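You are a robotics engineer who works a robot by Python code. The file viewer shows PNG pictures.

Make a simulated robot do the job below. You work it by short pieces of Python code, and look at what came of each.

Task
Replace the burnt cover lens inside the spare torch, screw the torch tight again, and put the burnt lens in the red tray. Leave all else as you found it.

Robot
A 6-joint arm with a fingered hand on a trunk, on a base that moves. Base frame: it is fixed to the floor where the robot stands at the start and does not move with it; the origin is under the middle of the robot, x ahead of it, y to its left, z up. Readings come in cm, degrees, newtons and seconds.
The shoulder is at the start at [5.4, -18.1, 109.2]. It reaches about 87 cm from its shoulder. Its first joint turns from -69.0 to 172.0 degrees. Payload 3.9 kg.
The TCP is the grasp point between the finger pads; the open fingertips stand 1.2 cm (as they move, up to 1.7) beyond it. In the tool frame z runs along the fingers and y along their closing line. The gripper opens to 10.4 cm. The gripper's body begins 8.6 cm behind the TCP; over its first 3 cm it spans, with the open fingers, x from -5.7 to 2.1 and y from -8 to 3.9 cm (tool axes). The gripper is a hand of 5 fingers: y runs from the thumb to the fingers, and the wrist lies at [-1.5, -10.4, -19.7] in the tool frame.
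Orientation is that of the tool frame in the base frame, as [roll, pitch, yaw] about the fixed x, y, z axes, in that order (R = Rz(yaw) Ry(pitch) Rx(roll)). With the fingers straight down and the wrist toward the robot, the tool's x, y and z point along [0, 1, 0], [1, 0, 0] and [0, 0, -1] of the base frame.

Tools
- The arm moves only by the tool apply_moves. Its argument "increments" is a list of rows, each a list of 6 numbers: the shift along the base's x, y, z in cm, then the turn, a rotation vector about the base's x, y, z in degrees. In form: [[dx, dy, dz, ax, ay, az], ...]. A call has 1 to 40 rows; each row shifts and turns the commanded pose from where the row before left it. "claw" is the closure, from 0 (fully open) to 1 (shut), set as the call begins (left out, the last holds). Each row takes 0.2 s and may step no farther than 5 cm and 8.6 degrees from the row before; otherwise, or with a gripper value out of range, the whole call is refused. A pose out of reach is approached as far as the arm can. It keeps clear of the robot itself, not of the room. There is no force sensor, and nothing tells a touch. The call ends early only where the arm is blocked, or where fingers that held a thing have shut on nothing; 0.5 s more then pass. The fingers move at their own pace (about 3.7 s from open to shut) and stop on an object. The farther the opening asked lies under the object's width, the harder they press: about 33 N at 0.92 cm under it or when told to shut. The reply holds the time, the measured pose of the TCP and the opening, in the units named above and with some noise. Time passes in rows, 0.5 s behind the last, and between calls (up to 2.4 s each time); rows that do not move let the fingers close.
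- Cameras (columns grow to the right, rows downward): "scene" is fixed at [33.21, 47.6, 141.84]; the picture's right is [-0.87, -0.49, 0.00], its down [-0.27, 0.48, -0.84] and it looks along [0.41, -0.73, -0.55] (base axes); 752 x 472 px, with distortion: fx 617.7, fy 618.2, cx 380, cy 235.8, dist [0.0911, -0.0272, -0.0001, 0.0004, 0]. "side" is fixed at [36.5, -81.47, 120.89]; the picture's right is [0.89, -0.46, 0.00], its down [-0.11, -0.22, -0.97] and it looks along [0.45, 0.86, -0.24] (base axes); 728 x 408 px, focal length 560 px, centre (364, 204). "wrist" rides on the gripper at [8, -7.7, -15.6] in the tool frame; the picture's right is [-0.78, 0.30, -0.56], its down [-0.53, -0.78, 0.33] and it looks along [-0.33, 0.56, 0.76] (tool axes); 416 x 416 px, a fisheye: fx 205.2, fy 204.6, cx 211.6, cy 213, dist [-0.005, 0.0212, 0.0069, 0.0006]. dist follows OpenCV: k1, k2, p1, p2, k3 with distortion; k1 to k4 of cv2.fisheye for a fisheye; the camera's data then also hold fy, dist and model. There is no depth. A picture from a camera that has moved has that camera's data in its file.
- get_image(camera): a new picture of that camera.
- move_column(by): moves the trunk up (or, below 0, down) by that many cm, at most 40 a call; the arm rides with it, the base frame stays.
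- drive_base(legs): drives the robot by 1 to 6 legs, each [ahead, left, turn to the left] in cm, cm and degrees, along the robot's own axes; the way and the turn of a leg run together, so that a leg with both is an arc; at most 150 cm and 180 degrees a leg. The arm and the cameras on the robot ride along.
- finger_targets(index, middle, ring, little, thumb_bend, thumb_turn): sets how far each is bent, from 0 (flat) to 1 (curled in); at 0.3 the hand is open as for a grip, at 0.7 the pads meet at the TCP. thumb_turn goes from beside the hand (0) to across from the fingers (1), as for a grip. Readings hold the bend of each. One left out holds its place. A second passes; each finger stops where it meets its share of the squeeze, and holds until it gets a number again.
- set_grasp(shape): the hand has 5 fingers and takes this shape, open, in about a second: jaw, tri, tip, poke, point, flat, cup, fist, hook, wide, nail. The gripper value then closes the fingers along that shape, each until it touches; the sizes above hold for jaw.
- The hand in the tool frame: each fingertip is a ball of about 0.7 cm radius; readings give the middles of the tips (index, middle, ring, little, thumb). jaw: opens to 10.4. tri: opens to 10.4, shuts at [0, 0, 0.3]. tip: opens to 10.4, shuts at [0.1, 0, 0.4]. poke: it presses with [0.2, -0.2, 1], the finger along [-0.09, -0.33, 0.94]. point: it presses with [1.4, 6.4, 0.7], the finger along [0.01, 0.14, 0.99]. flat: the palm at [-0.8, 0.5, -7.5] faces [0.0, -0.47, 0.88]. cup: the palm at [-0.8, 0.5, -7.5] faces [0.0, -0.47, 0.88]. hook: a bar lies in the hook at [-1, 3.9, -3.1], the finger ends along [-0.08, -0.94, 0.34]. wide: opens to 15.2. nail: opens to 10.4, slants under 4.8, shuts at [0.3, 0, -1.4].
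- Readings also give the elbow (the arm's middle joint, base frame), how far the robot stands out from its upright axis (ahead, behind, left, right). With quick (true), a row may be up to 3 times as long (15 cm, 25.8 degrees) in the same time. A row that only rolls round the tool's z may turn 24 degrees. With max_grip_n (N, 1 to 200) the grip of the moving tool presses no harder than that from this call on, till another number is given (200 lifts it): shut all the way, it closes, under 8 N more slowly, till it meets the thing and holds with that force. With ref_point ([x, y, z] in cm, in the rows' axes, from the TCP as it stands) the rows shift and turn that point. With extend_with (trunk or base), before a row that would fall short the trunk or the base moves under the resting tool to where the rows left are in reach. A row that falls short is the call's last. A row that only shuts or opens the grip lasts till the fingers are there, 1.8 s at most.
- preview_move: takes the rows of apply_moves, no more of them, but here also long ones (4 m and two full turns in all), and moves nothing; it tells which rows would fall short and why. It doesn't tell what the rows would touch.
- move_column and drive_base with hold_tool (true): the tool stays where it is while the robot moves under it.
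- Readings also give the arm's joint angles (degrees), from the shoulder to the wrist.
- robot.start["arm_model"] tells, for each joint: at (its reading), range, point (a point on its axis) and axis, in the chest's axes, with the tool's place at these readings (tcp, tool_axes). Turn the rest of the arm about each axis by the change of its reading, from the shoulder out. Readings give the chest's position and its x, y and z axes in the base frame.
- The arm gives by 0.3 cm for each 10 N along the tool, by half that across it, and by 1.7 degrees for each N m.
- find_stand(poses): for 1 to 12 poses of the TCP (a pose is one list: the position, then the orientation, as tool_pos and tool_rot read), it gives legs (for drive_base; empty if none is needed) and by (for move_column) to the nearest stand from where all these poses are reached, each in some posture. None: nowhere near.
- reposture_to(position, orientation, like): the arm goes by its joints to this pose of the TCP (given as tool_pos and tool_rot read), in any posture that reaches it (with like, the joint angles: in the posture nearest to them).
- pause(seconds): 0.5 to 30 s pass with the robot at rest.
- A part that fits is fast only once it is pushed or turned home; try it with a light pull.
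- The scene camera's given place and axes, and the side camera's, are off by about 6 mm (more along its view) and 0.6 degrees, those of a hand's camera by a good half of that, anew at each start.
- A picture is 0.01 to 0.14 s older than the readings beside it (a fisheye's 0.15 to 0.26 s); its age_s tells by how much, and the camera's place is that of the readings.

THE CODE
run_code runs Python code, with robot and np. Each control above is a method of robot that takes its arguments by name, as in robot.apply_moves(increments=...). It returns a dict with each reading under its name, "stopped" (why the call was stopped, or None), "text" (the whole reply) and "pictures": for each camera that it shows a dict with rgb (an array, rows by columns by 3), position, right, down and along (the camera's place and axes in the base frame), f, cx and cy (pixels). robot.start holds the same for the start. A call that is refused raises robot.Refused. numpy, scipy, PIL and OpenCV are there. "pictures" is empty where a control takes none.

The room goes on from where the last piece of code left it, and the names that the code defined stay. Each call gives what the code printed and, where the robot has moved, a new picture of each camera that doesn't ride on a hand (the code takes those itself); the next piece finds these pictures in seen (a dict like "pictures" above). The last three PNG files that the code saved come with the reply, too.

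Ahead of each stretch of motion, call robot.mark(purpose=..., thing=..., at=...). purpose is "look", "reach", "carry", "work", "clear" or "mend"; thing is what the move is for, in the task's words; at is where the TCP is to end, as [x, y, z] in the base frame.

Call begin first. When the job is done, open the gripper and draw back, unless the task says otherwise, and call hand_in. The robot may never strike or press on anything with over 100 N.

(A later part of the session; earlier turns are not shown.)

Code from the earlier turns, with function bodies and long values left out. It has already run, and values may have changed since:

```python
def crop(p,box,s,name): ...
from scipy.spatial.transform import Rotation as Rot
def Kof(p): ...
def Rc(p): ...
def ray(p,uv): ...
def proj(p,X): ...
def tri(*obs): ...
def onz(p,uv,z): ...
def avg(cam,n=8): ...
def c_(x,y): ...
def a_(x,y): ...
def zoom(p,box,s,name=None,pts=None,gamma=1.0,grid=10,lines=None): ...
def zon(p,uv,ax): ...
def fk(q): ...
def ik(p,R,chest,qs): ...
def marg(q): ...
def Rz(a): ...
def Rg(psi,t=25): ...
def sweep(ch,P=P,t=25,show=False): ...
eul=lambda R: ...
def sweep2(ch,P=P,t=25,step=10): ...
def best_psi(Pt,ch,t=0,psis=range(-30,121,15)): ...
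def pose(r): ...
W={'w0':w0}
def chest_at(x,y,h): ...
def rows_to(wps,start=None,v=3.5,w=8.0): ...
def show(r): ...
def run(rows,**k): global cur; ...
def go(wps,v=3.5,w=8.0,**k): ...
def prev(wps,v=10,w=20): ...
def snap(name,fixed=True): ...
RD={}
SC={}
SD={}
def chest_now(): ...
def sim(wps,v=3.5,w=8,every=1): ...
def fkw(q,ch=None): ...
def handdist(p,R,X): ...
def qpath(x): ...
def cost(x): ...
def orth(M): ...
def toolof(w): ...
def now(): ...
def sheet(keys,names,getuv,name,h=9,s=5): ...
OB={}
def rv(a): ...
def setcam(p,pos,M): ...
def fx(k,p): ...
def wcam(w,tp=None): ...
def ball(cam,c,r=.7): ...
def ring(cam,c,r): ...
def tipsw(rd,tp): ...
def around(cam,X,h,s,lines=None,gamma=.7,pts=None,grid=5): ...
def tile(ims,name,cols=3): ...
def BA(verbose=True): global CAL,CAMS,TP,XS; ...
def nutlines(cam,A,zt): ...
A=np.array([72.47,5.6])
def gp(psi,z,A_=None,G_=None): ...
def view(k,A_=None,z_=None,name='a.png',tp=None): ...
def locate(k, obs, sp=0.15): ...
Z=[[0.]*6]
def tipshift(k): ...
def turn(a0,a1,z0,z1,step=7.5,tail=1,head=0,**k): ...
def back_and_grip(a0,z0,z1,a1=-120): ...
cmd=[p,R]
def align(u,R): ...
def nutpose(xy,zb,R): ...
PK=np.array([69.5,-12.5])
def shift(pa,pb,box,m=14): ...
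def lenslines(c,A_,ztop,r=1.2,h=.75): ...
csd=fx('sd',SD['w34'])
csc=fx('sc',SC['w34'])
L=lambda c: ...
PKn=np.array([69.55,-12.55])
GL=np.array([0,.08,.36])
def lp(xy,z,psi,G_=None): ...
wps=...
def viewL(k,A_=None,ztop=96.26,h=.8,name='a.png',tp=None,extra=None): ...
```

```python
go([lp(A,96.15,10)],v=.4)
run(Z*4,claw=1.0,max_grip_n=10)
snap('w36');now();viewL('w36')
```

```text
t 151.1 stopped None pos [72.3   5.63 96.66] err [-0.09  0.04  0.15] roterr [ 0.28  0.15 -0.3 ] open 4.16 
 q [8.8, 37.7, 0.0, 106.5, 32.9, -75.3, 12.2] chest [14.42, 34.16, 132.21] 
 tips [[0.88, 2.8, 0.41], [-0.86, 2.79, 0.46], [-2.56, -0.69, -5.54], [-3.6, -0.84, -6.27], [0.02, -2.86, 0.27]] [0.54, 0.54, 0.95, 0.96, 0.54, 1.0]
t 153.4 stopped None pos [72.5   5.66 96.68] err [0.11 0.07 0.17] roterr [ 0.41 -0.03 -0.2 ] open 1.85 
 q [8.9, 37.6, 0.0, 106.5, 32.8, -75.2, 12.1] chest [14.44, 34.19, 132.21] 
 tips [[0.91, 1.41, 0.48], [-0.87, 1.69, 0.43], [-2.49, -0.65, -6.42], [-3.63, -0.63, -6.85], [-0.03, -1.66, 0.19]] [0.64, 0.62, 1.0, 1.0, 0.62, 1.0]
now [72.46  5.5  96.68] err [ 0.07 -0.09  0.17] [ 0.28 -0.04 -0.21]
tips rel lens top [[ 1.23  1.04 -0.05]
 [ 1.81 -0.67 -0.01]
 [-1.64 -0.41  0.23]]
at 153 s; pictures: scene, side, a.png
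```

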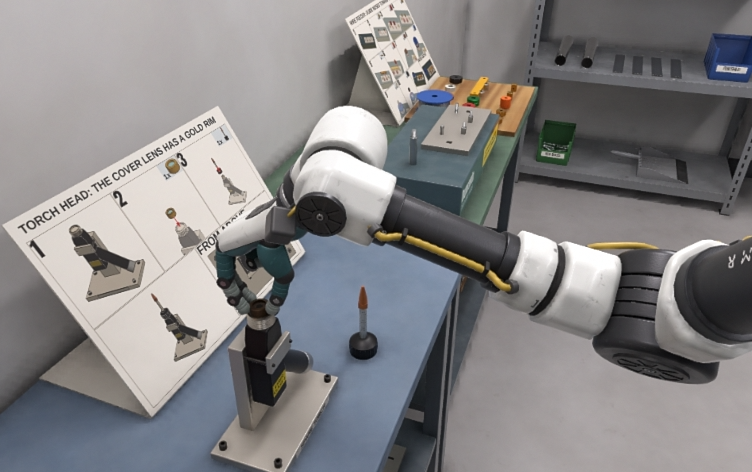

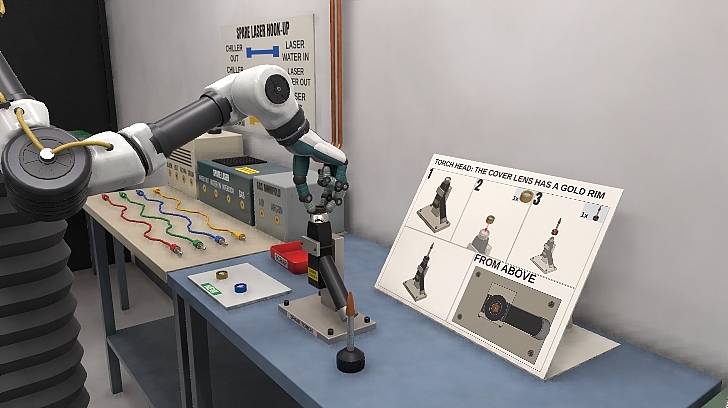

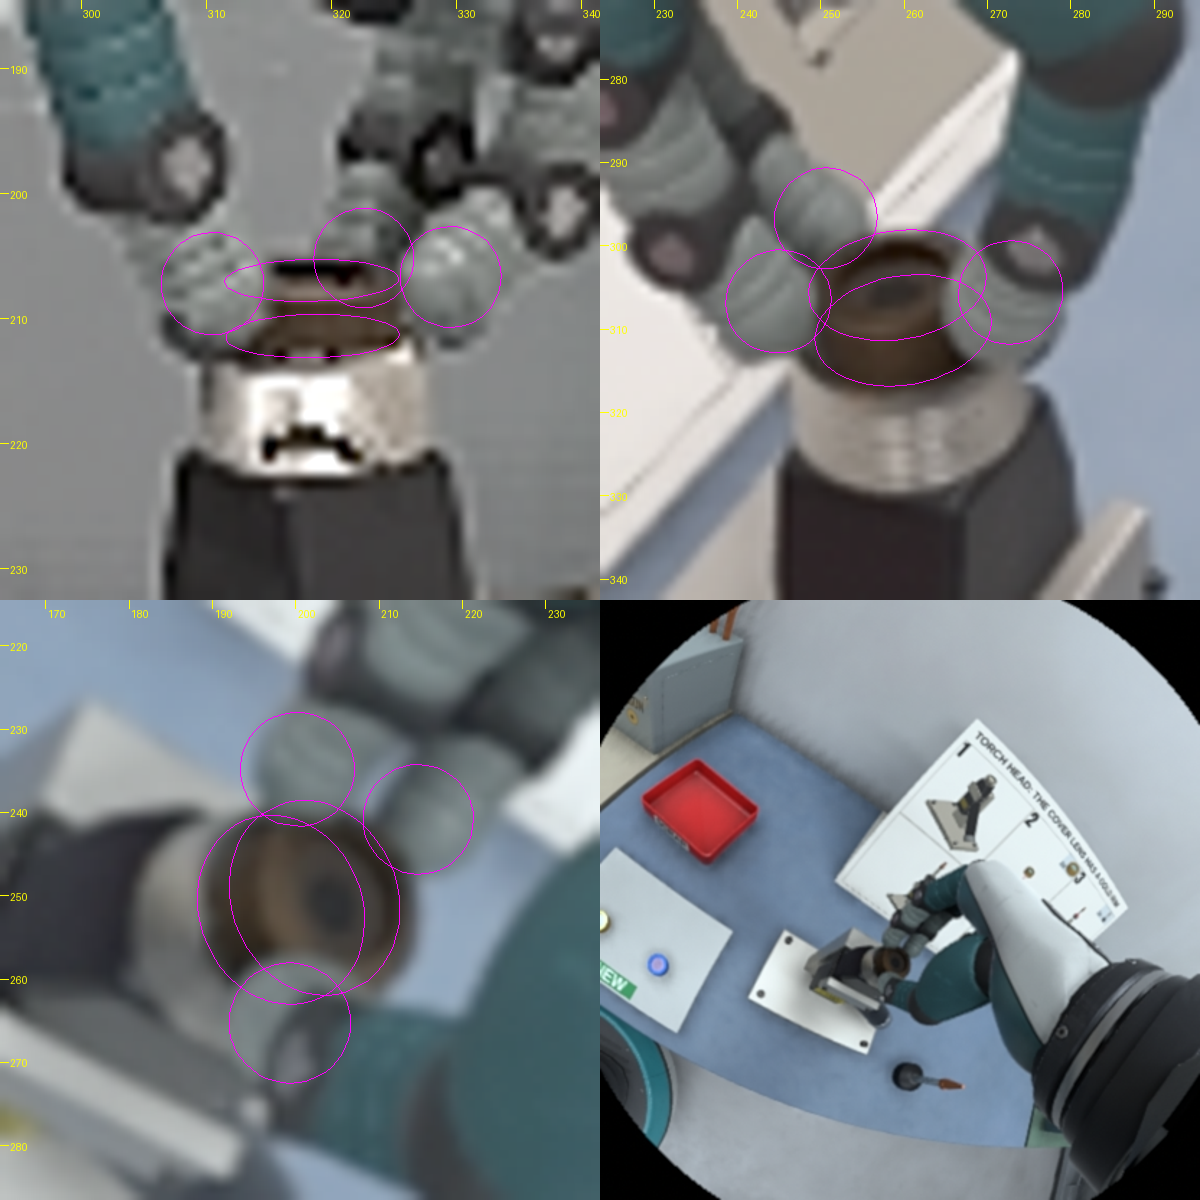

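```python
robot.mark(purpose='carry',thing='burnt cover lens',at=[79.5,34,78.2])
run([[0,0,.15,0,0,0]]*2+[[0,0,.25,0,0,0]]*2+[[0,0,.5,0,0,0]]*2+Z)
snap('w37');now();viewL('w37',ztop=96.26+1.8,h=1.2)
```

```text
t 155.0 stopped None pos [72.41  5.65 98.43] err [0.02 0.06 0.12] roterr [ 0.28  0.15 -0.3 ] open 1.85 
 q [9.8, 39.2, 0.0, 108.0, 34.1, -77.2, 13.4] chest [14.41, 34.16, 132.21] 
 tips [[0.91, 1.41, 0.48], [-0.87, 1.36, 0.35], [-2.49, -0.38, -6.61], [-3.68, -0.62, -6.98], [-0.04, -1.74, 0.32]] [0.65, 0.65, 1.0, 1.0, 0.62, 1.0]
now [72.37  5.47 98.17] err [-0.02 -0.11 -0.14] [ 0.28  0.16 -0.26]
tips rel lens top [[ 1.14  1.01 -0.37]
 [ 1.39 -0.75 -0.25]
 [-1.81 -0.46 -0.21]]
at 155 s; pictures: scene, side, a.png
```

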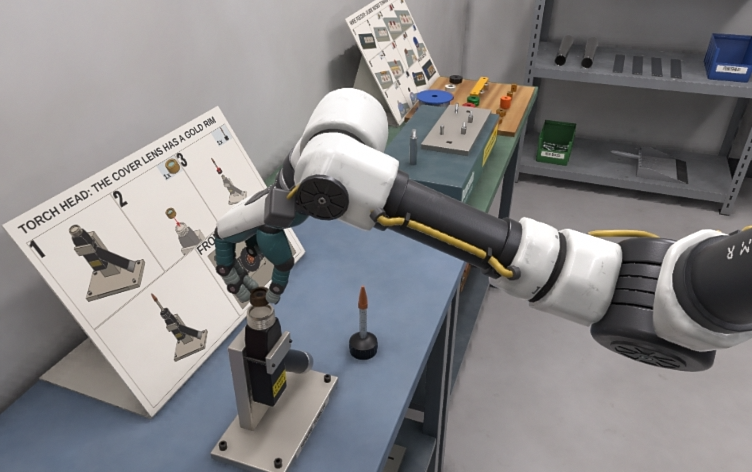

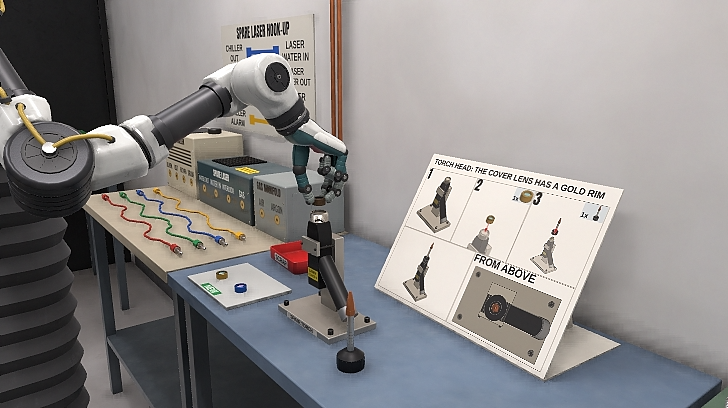

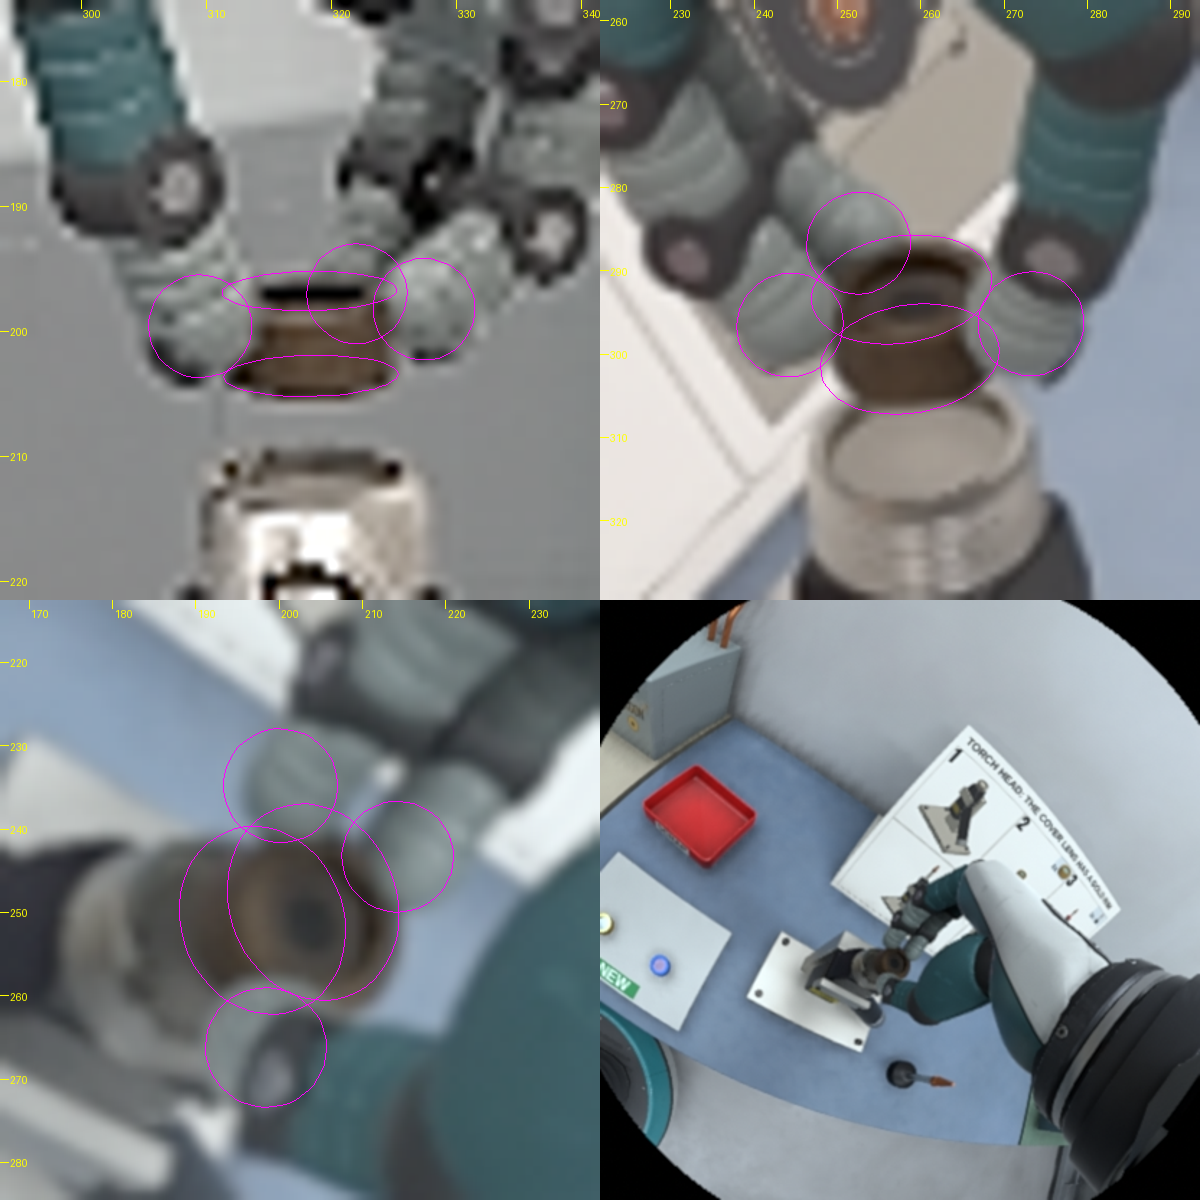

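```python
f6=lambda x,y:((x-600+.5)*416/600-.5,(y-600+.5)*416/600-.5)
f24=lambda x,y:((x+.5)/2.4-.5,(y+.5)/2.4-.5)
c35=wcam(W['w35']);c14=wcam(W['w14'])
# rim corners: front-left, front-right, back-right, back-left
TR=[tri((c35,f6(*a)),(c14,f6(*b)),(CAMS['w4'],f24(*c)),(CAMS['w3'],f24(*d))) for a,b,c,d in[((643,803),(646,938),(234,937),(139,839)),((713,861),(733,951),(288,813),(245,788)),((758,814),(745,888),(193,763),(203,704)),((697,763),(675,880),(142,880),(106,751))]]
for t in TR: print(t)
TC=np.mean([t[0] for t in TR],0);print(TC)
def lean(R,a,az): return Rot.from_rotvec(np.radians(a)*np.array([np.sin(np.radians(az)),-np.cos(np.radians(az)),0])).as_matrix()@R
D=TC[:2]+[-.8,-.5]
wps=[lp(A+[1,3],99.5,13),lp([75.5,15],97,22),lp([77.5,27],89,33),lp(D,82,38),lp(D,78.5,38)]
sim(wps+[lp(D,77.2,38)],v=3.5,w=7)
prev(wps+[lp(D,77.2,38),lp(D,82,38),lp([70,32],83,45),lp(XS['gold'][:2],80,55),lp(XS['gold'][:2],77.4,55)],v=3.5,w=7)
```

```text
(array([74.34, 40.13, 78.43]), [0.25, 0.17, 0.11, 0.06])
(array([76.52, 27.08, 75.29]), [0.43, 0.78, 0.55, 0.63])
(array([86.51, 27.88, 77.43]), [0.21, 0.34, 0.13, 0.06])
(array([85.38, 41.55, 77.55]), [0.18, 0.19, 0.21, 0.2])
[80.69 34.16 77.17]
1 [72.89  7.08 99.09] [ 13.  36.   0. 107.  33. -80.  10.] 0.0 marg 35.3
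2 [73.39  8.58 99.86] [ 15.  33.   0. 107.  32. -83.   8.] 0.0 marg 32.4
3 [74.07 10.71 99.03] [ 17.  28.   0. 105.  29. -83.   3.] 0.0 marg 31.5
4 [74.75 12.84 98.19] [ 19.  24.   0. 103.  27. -84.  -1.] 0.0 marg 31.1
5 [75.43 14.97 97.36] [ 21.  20.   0. 100.  26. -84.  -6.] 0.0 marg 31.1
6 [75.83 17.37 95.76] [ 22.  16.   0.  97.  23. -83.  -9.] 0.0 marg 32.4
7 [76.23 19.76 94.16] [ 23.  12.   0.  94.  20. -81. -13.] 0.0 marg 34.1
8 [76.63 22.16 92.56] [ 24.   8.   0.  91.  18. -79. -16.] 0.0 marg 30.9
9 [77.03 24.56 90.96] [ 25.   5.   0.  87.  16. -76. -19.] 0.0 marg 27.6
10 [77.43 26.96 89.36] [ 26.   2.   0.  82.  15. -74. -21.] 0.0 marg 24.6
11 [78.23 29.17 87.03] [ 28.  -1.   0.  75.  14. -69. -24.] 0.0 marg 22.3
12 [79.03 31.39 84.69] [ 31.  -3.   0.  67.  13. -63. -26.] 0.0 marg 20.3
13 [79.82 33.61 82.36] [ 34.  -4.   0.  56.  13. -57. -29.] 0.0 marg 18.6
14 [79.82 33.61 78.86] [ 36.  -4.   0.  47.  15. -50. -31.] 0.0 marg 18.9
15 [79.82 33.61 77.56] [ 37.  -4.   0.  42.  16. -46. -33.] 0.0 marg 19.1
would fall short: row 22, 23 (row 22: the arm would meet the robot's body; short by 1.5 cm and 2.0 degrees; another posture of the arm reaches the last pose; with extend_with the robot looks for a place from which the rows are in reach)
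fingertips at the last pose, as now bent (base frame): [[60.7, 32.6, 77.4], [62.1, 31.6, 77.5], [62.4, 29.2, 84.4], [63.3, 28.3, 84.8], [59.6, 29.5, 77.6]]
at 155 s; pictures: scene, side
```

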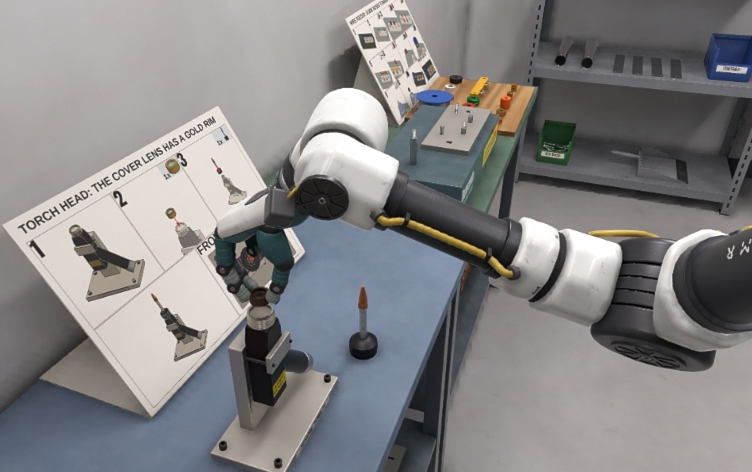

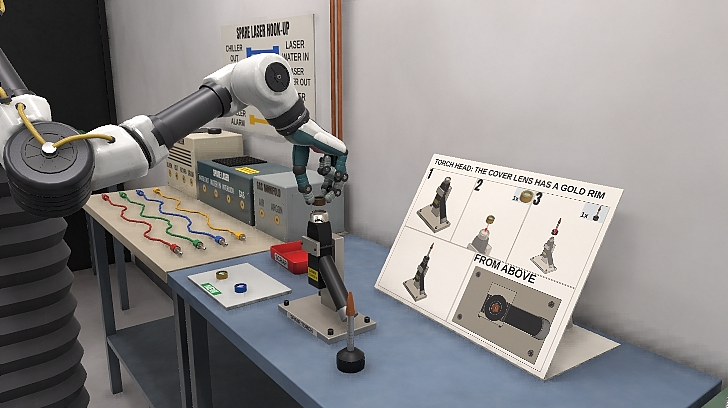

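```python
robot.mark(purpose='carry',thing='burnt cover lens',at=[79.8,33.6,77.7])
run(rows_to(wps+[lp(D,77.7,38),lp(D,77.35,38)],v=3.5,w=7)+Z*2)
snap('w38');now();viewL('w38',D,77.5,h=1.2)
csd=fx('sd',SD['w38']);csc=fx('sc',SC['w38'])
tile([around(csd,[*A,95.5],15,20,gamma=.9),around(csc,[*A,95.5],20,15,gamma=.9)],'b.png')
```

```text
t 158.7 stopped None pos [80.03 33.88 77.88] err [0.21 0.27 0.17] roterr [ 0.12 -0.16 -0.1 ] open 1.71 
 q [36.2, -4.3, 0.0, 44.8, 15.3, -47.5, -31.8] chest [14.54, 34.41, 132.21] 
 tips [[0.91, 1.41, 0.48], [-0.87, 1.46, 0.46], [-2.49, -0.38, -6.61], [-3.68, -0.62, -6.98], [0.17, -1.68, 0.17]] [0.64, 0.64, 1.0, 1.0, 0.62, 1.0]
now [79.9  33.66 77.74] err [0.07 0.05 0.03] [ 0.14 -0.18 -0.18]
tips rel lens top [[ 0.57  1.58 -0.24]
 [ 1.7   0.21 -0.22]
 [-1.42 -0.9   0.06]]
at 159 s; pictures: scene, side, a.png, b.png
```

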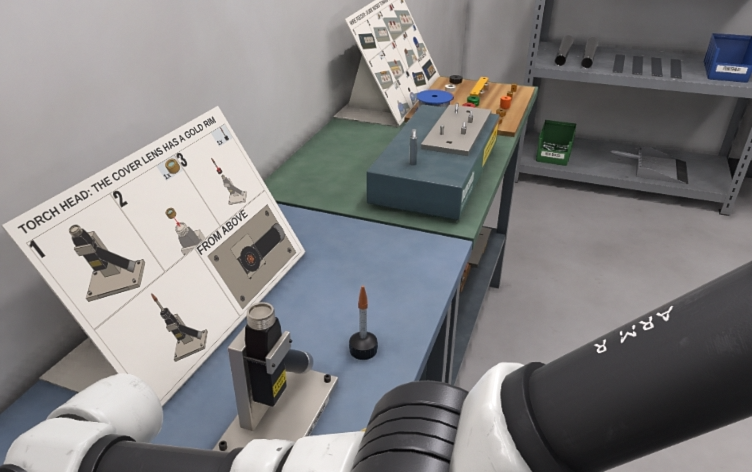

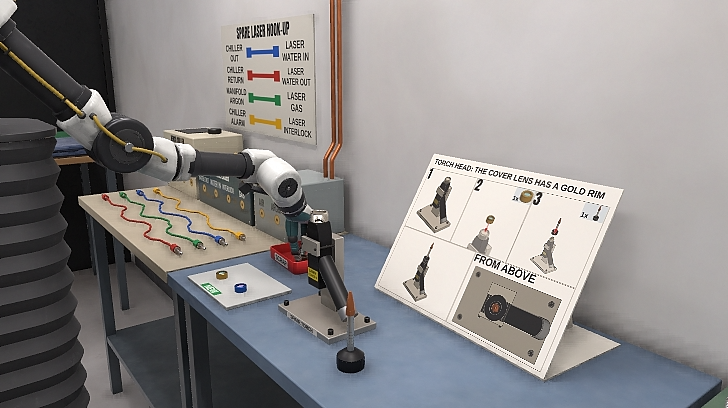

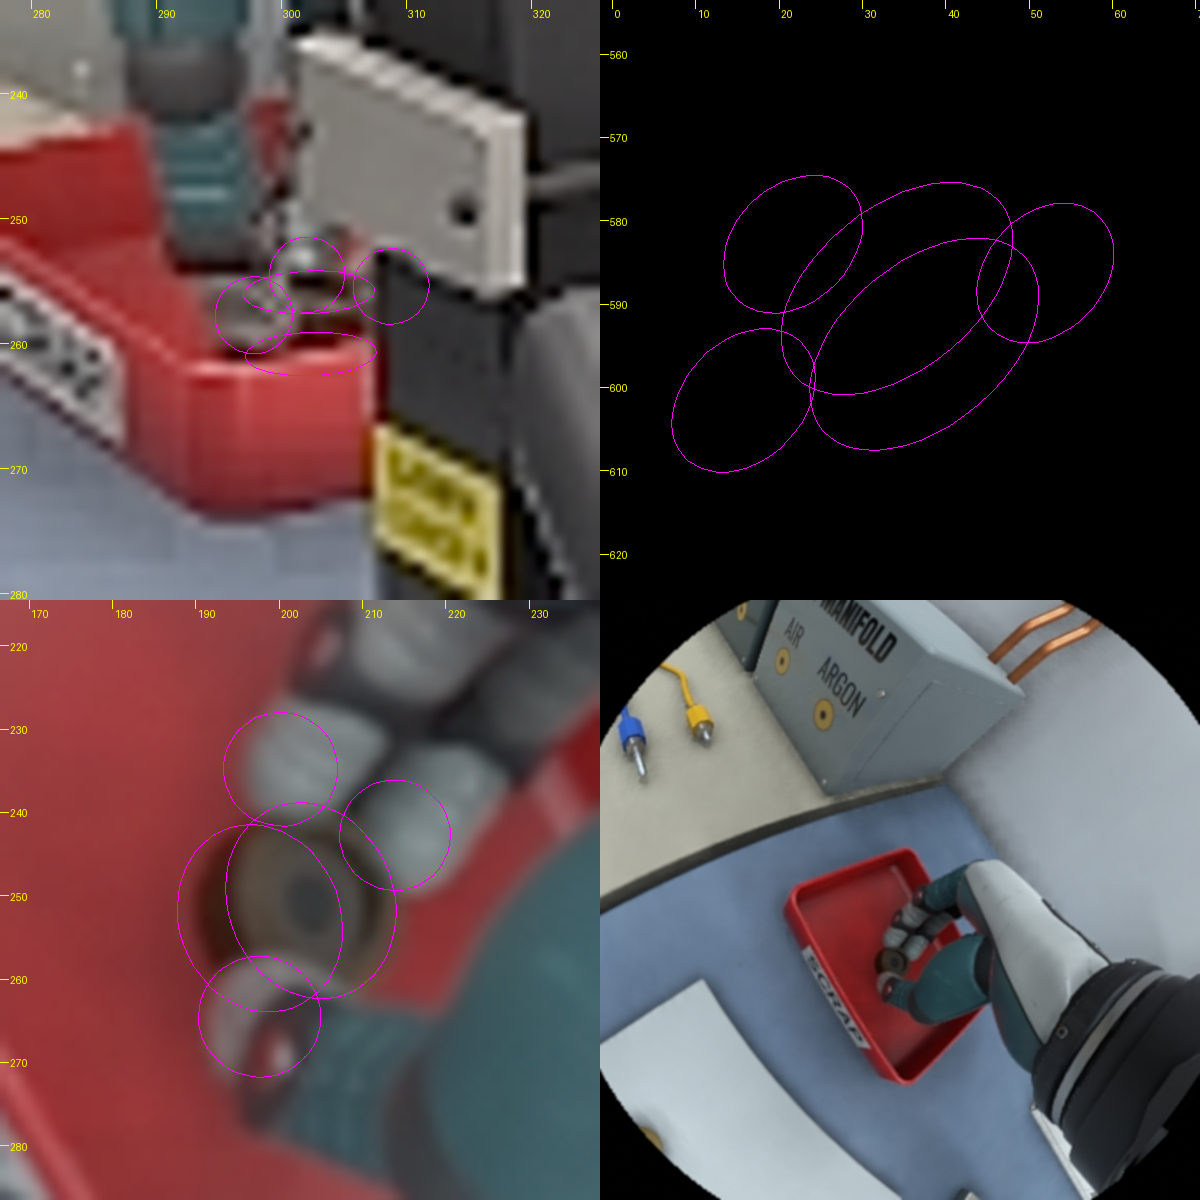

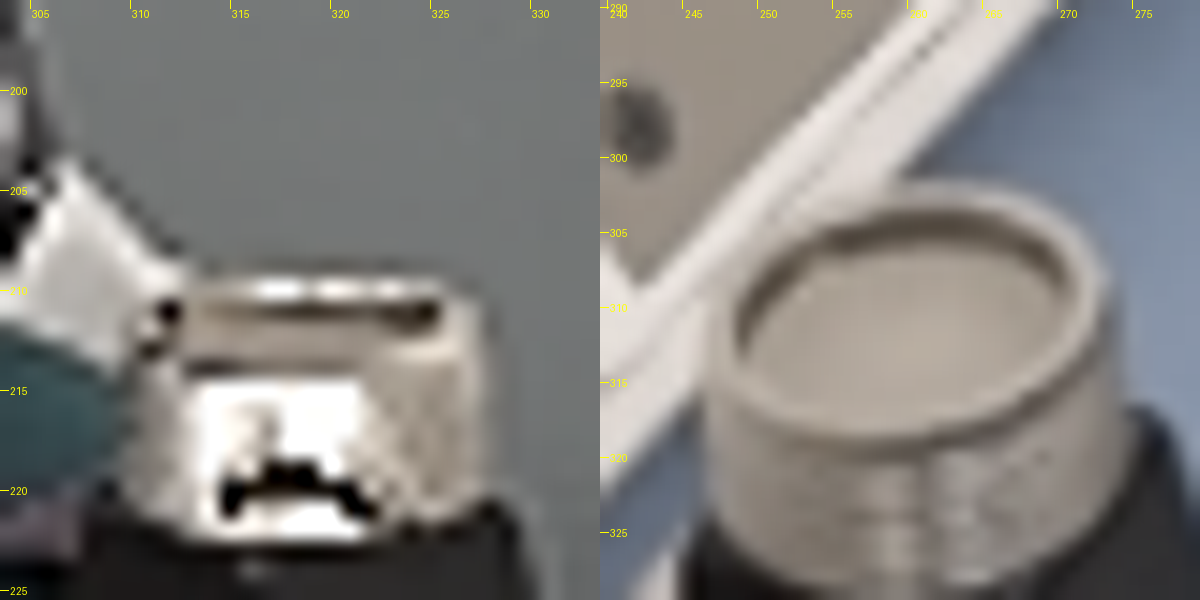

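```python
robot.mark(purpose='clear',thing='burnt cover lens',at=[79.3,33.5,81.5])
run(Z*2,claw=.58)
cmd[0]=cmd[0]+np.array([.08,.1,.05])
GD=XS['gold'][:2].copy()
for a in(62,70,78,85):
    wps=[lp(D+[-.5,0],81,40),lp([70,32],82,(a+40)/2+5),lp(GD+[1,0],80,a-2),lp(GD,78.6,a),lp(GD,77.4,a)]
    print(a,robot.preview_move(increments=rows_to(wps,v=3.5,w=7))['text'].split('\n')[0],ik(*wps[-1],chest_now(),[10,-10,0,80,20,-70,-50]))
```

```text
t 160.9 stopped None pos [79.84 33.83 77.76] err [0.02 0.22 0.05] roterr [ 0.2 -0.1 -0. ] open 4.46 
 q [36.1, -4.3, 0.0, 44.9, 15.3, -47.5, -31.8] chest [14.56, 34.39, 132.21] 
 tips [[0.86, 2.92, 0.33], [-0.85, 2.86, 0.41], [-2.54, -0.73, -5.58], [-3.71, -0.83, -6.19], [-0.03, -2.94, 0.28]] [0.53, 0.53, 0.95, 0.96, 0.51, 1.0]
62 would fall short: row 9 (row 9: the arm would meet the robot's body; short by 1.6 cm and 2.0 degrees; another posture of the arm reaches the last pose; with extend_with the robot looks for a place from which the rows are in reach) (array([  2.53,  -2.65,   0.  ,  95.26,  26.37, -74.19, -52.84]), np.float64(3.23808253761634e-14))
70 every row is in reach (array([  4.73,  -1.18,   0.  ,  93.21,  30.53, -78.24, -59.65]), np.float64(2.637360043469197e-14))
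78 every row is in reach (array([  7.13,  -0.13,   0.  ,  90.7 ,  33.78, -82.4 , -66.42]), np.float64(8.123207443811414e-15))
85 every row is in reach (array([  9.38,   0.43,   0.  ,  88.14,  35.85, -86.09, -72.35]), np.float64(4.1695593197432024e-14))
at 161 s; pictures: scene, side
```

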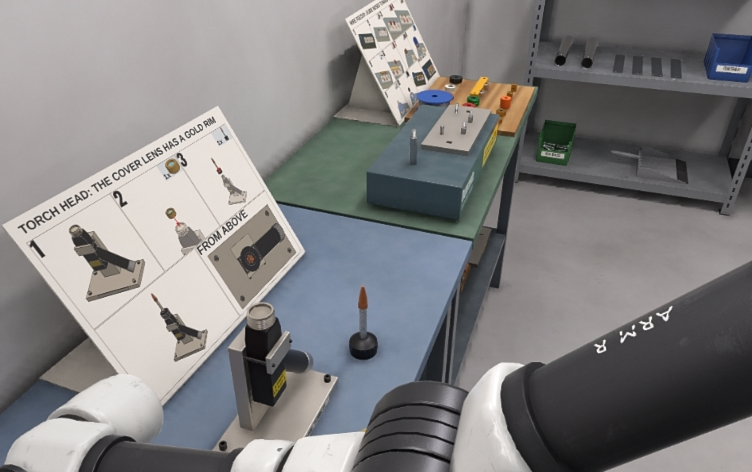

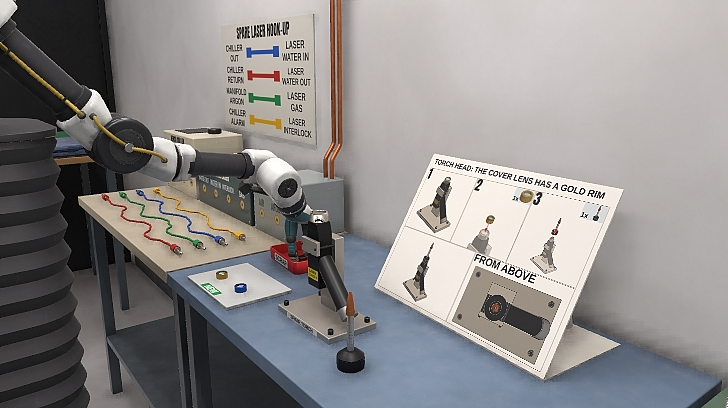

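```python
a=76
wps=[lp(D+[-.5,0],81,40),lp([70,32],82,(a+40)/2+5),lp(GD+[1,0],80,a-2),lp(GD,78.5,a)]
robot.mark(purpose='reach',thing='new cover lens (gold rim)',at=[60.7,30.9,77.85])
run(rows_to(wps,v=3.5,w=7)+Z*2)
snap('w39');now();viewL('w39',GD,77.7,h=1.2)
```

```text
t 164.0 stopped None pos [60.69 30.74 78.81] err [ 0.04 -0.15 -0.05] roterr [-0.05  0.22 -0.2 ] open 4.46 
 q [6.4, -0.7, 0.0, 93.7, 32.4, -83.3, -63.2] chest [14.3, 34.41, 132.23] 
 tips [[0.86, 2.92, 0.33], [-0.85, 2.86, 0.41], [-2.54, -0.73, -5.58], [-3.71, -0.83, -6.19], [0.14, -3.05, 0.31]] [0.53, 0.53, 0.95, 0.96, 0.51, 1.0]
now [60.76 30.61 78.74] err [ 0.1  -0.28 -0.12] [-0.02  0.26 -0.22]
tips rel lens top [[-0.03  2.69  0.71]
 [ 1.61  2.21  0.62]
 [-0.8  -3.28  0.73]]
at 164 s; pictures: scene, side, a.png
```

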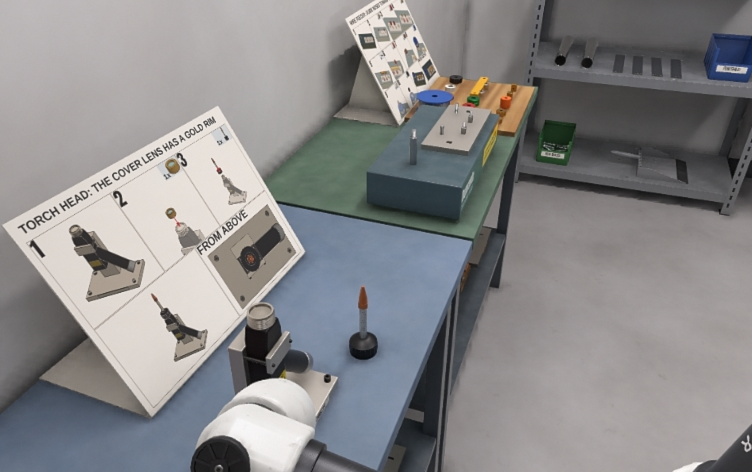

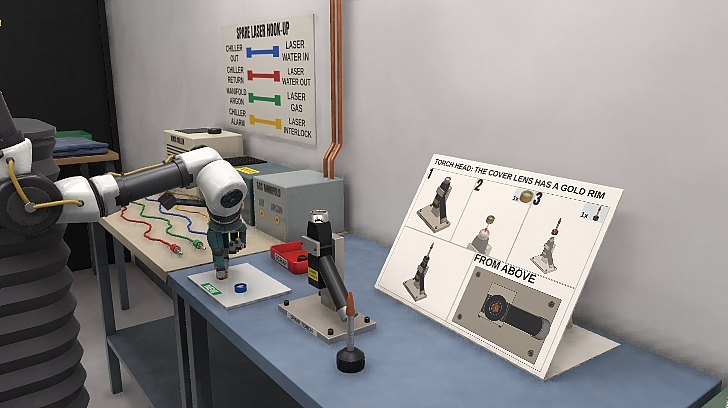

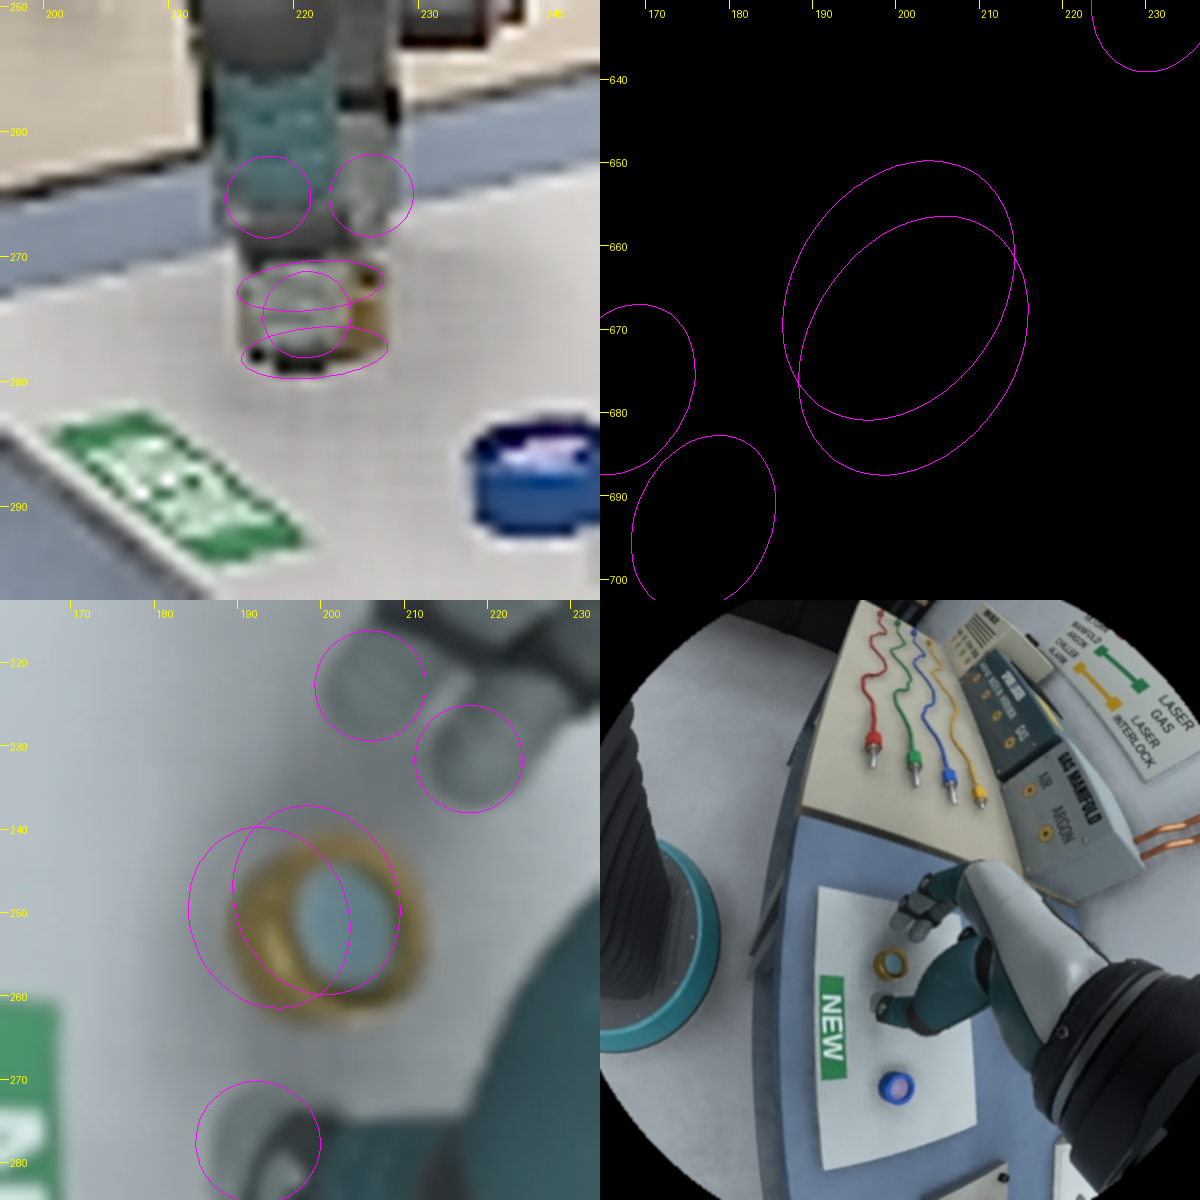

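```python
k='w39';ft=RD[k]['fingertips'];T=tipsw(RD[k],toolof(W[k]))
tp=locate(k,[('sd',ft[1],(225.6,264.9),.5),('sd',ft[2],(220.3,274.8),.5),('w',XS['mFL'],f6(818,886),.7),('w',XS['mFR'],f6(823,1170),.7),('w',XS['mBR'],f6(977,1124),.7)])
c=wcam(W[k],tp)
X,e=tri((c,(202.7,251.0)),(CAMS['sd'],OB['sd','gold']));print(X,e,'in tool',tp[1].T@(X-tp[0]),'hand err',tp[0]-cmd[0])
Ls=lambda c:lenslines(c,X[:2],X[2],h=1.1)+lenslines(c,XS['blue'][:2],XS['blue'][2],h=1.1)
tile([around(c,X,20,15,Ls(c),gamma=1),around(c,XS['blue'],20,15,Ls(c),gamma=1),around(CAMS['sd'],X,12,25,Ls(CAMS['sd']),gamma=1),around(fx('sd',SD[k]),X,12,25,[ball(CAMS['sd'],t) for t in tipsw(RD[k],tp)],gamma=1)],'a.png',2)
print(tipsw(RD[k],tp)-X)
```

```text
locate d [-0.44 -0.04 -1.45 -0.18 -0.42  0.19] res [ -2.53  13.5   21.09 -50.2    8.13  -9.99   6.12   6.63   9.63   2.31]
[60.22 30.39 77.7 ] [0.39, 0.39] in tool [ 0.   -0.25 -0.38] hand err [-0.37 -0.25 -1.54]
[[-0.06  3.28 -0.72]
 [ 1.58  2.81 -0.79]
 [-0.81 -2.69 -0.68]]
at 164 s; pictures: a.png
```

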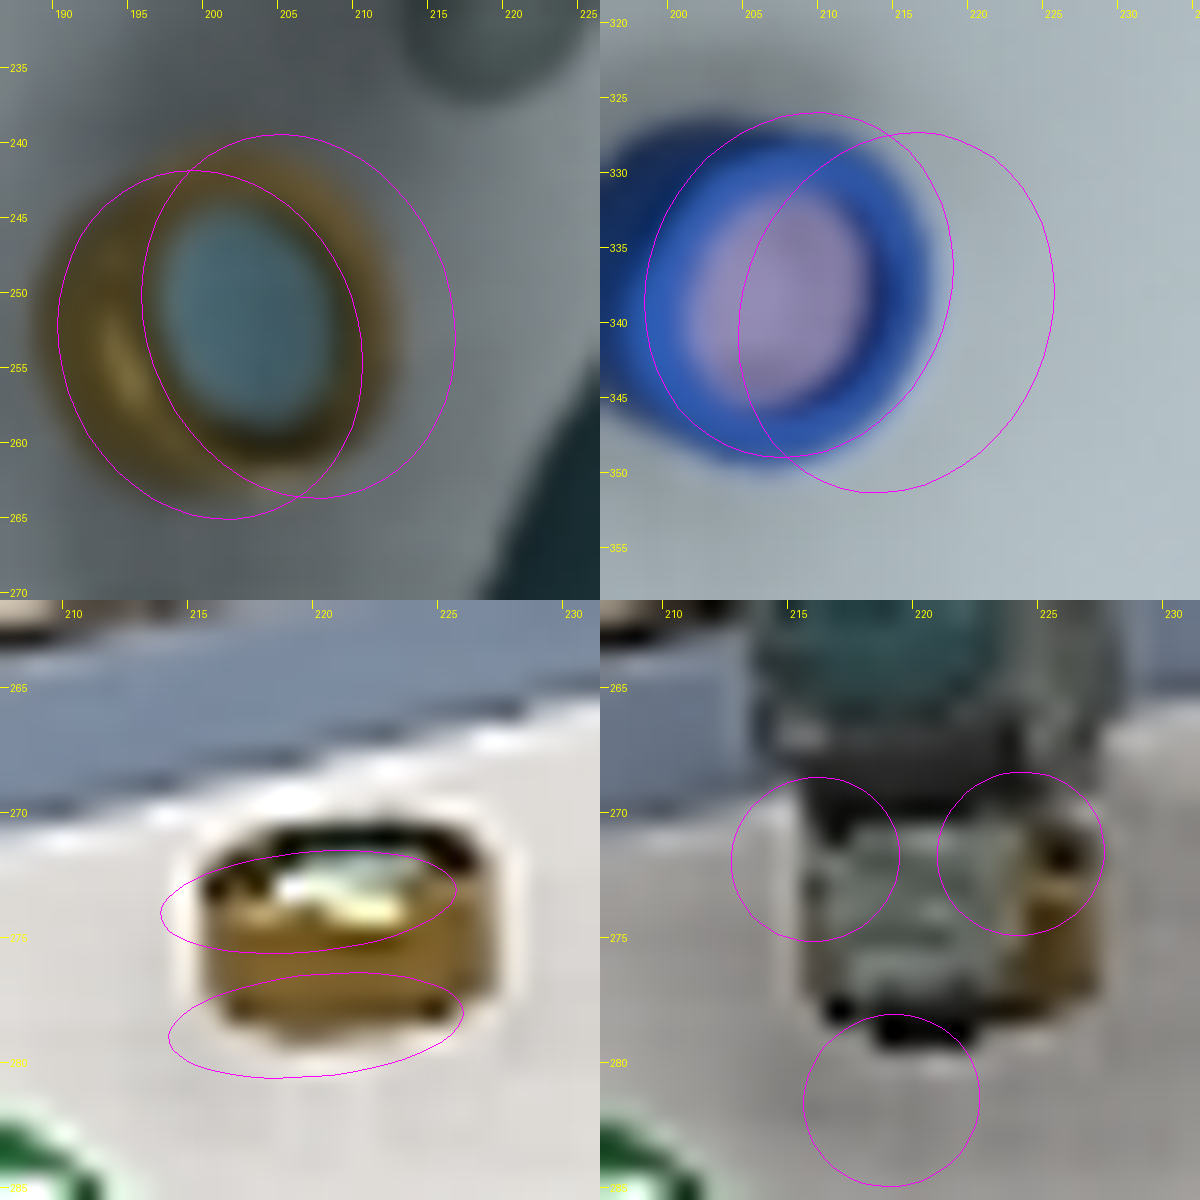

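```python
tp=locate(k,[('sd',ft[1],(225.6,264.9),.5),('sd',ft[4],(220.3,274.8),.5),('w',XS['mFL'],f6(818,886),.7),('w',XS['mFR'],f6(823,1170),.7),('w',XS['mBR'],f6(977,1124),.7),('w',XS['blue'],(207.6,338.7),.7),('w',XS['gold'],(203.2,251),.7)])
c=wcam(W[k],tp)
X,e=tri((c,(203.2,251.0)),(CAMS['sd'],OB['sd','gold']));print(X,e,'in tool',tp[1].T@(X-tp[0]),'hand err',tp[0]-cmd[0])
X=onz(c,(203.2,251),X[2]);print(X,'in tool',tp[1].T@(X-tp[0]))
Ls=lambda c:lenslines(c,X[:2],X[2],h=1.1)+lenslines(c,XS['blue'][:2],XS['blue'][2],h=1.1)
tile([around(c,X,20,15,Ls(c),gamma=1),around(c,XS['blue'],20,15,Ls(c),gamma=1),around(CAMS['sd'],X,12,25,Ls(CAMS['sd']),gamma=1),around(fx('sd',SD[k]),X,12,25,[ball(CAMS['sd'],t) for t in tipsw(RD[k],tp)],gamma=1)],'a.png',2)
print(tipsw(RD[k],tp)-X)
```

```text
locate d [-0.3   0.09 -0.11  0.08  0.05 -0.18] res [-2.12  1.19 -2.18  0.59 -0.81 -0.76 -1.37  0.19 -0.78  0.57 -0.45 -0.42 -0.78 -0.7 ]
[60.69 30.91 77.71] [0.03, 0.03] in tool [-0.23  0.22  0.95] hand err [-0.23 -0.13 -0.2 ]
[60.72 30.92 77.71] in tool [-0.26  0.23  0.95]
[[-0.41  2.89  0.62]
 [ 1.23  2.4   0.53]
 [-1.2  -3.07  0.64]]
at 164 s; pictures: a.png
```

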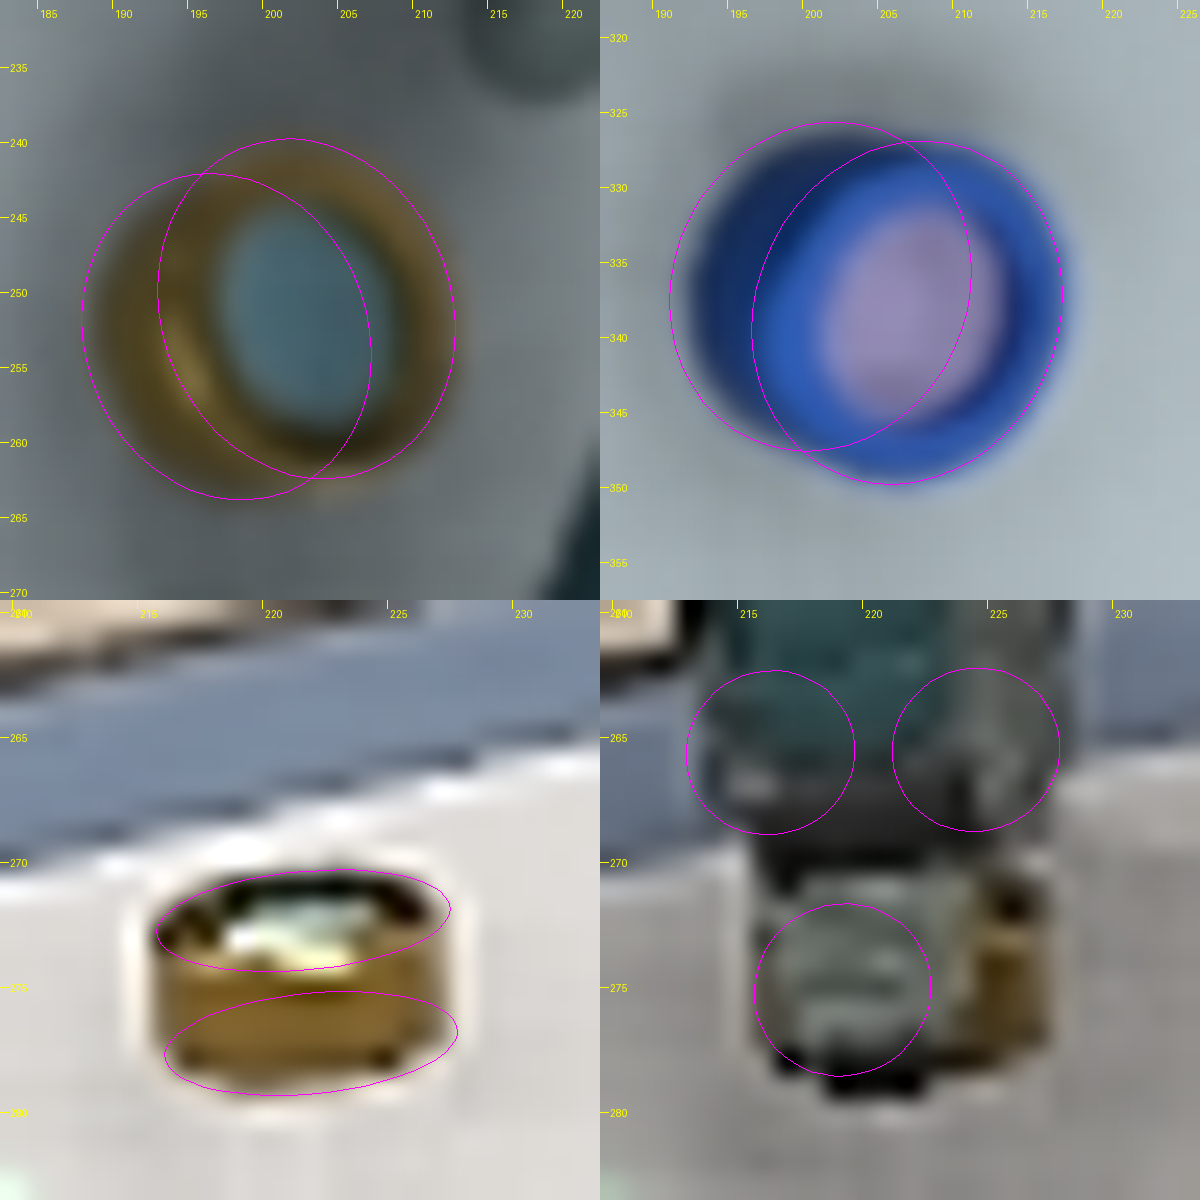

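```python
d=cmd[1]@np.array([-.2,.25,0]);print(d)
run([[d[0]*.7,d[1]*.7,-.4,0,0,0],[d[0]*.3,d[1]*.3,-.38,0,0,0]])
run(Z*4,claw=1.0,max_grip_n=10)
snap('w40');now();viewL('w40',GD,77.7,h=1.1)
tile([zoom(W[k],(175,220,230,275),10,gamma=.8) for k in('w38','w40')],'b.png')
```

```text
[ 0.25  0.19 -0.  ]
t 164.7 stopped None pos [60.91 30.96 77.98] err [ 0.   -0.12 -0.1 ] roterr [ 0.05  0.19 -0.2 ] open 4.46 
 q [7.1, -0.8, 0.0, 91.5, 32.3, -82.0, -64.1] chest [14.32, 34.43, 132.23] 
 tips [[0.86, 2.92, 0.33], [-0.85, 2.86, 0.41], [-2.54, -0.73, -5.58], [-3.71, -0.83, -6.19], [0.14, -3.05, 0.31]] [0.53, 0.53, 0.95, 0.96, 0.51, 1.0]
t 167.0 stopped None pos [60.88 30.94 78.  ] err [-0.03 -0.14 -0.08] roterr [ 0.05  0.19 -0.2 ] open 1.42 
 q [7.0, -0.8, 0.0, 91.5, 32.3, -82.0, -64.1] chest [14.29, 34.41, 132.23] 
 tips [[0.84, 1.5, 0.44], [-0.96, 1.32, 0.31], [-2.49, -0.71, -6.31], [-3.63, -0.77, -6.91], [-0.13, -1.75, 0.35]] [0.63, 0.66, 1.0, 1.0, 0.64, 1.0]
now [61.   30.92 77.91] err [ 0.1  -0.16 -0.17] [-0.07  0.17 -0.23]
tips rel lens top [[-0.12  1.62 -0.23]
 [ 1.58  1.   -0.1 ]
 [ 0.03 -1.77 -0.14]]
at 167 s; pictures: scene, side, a.png, b.png
```

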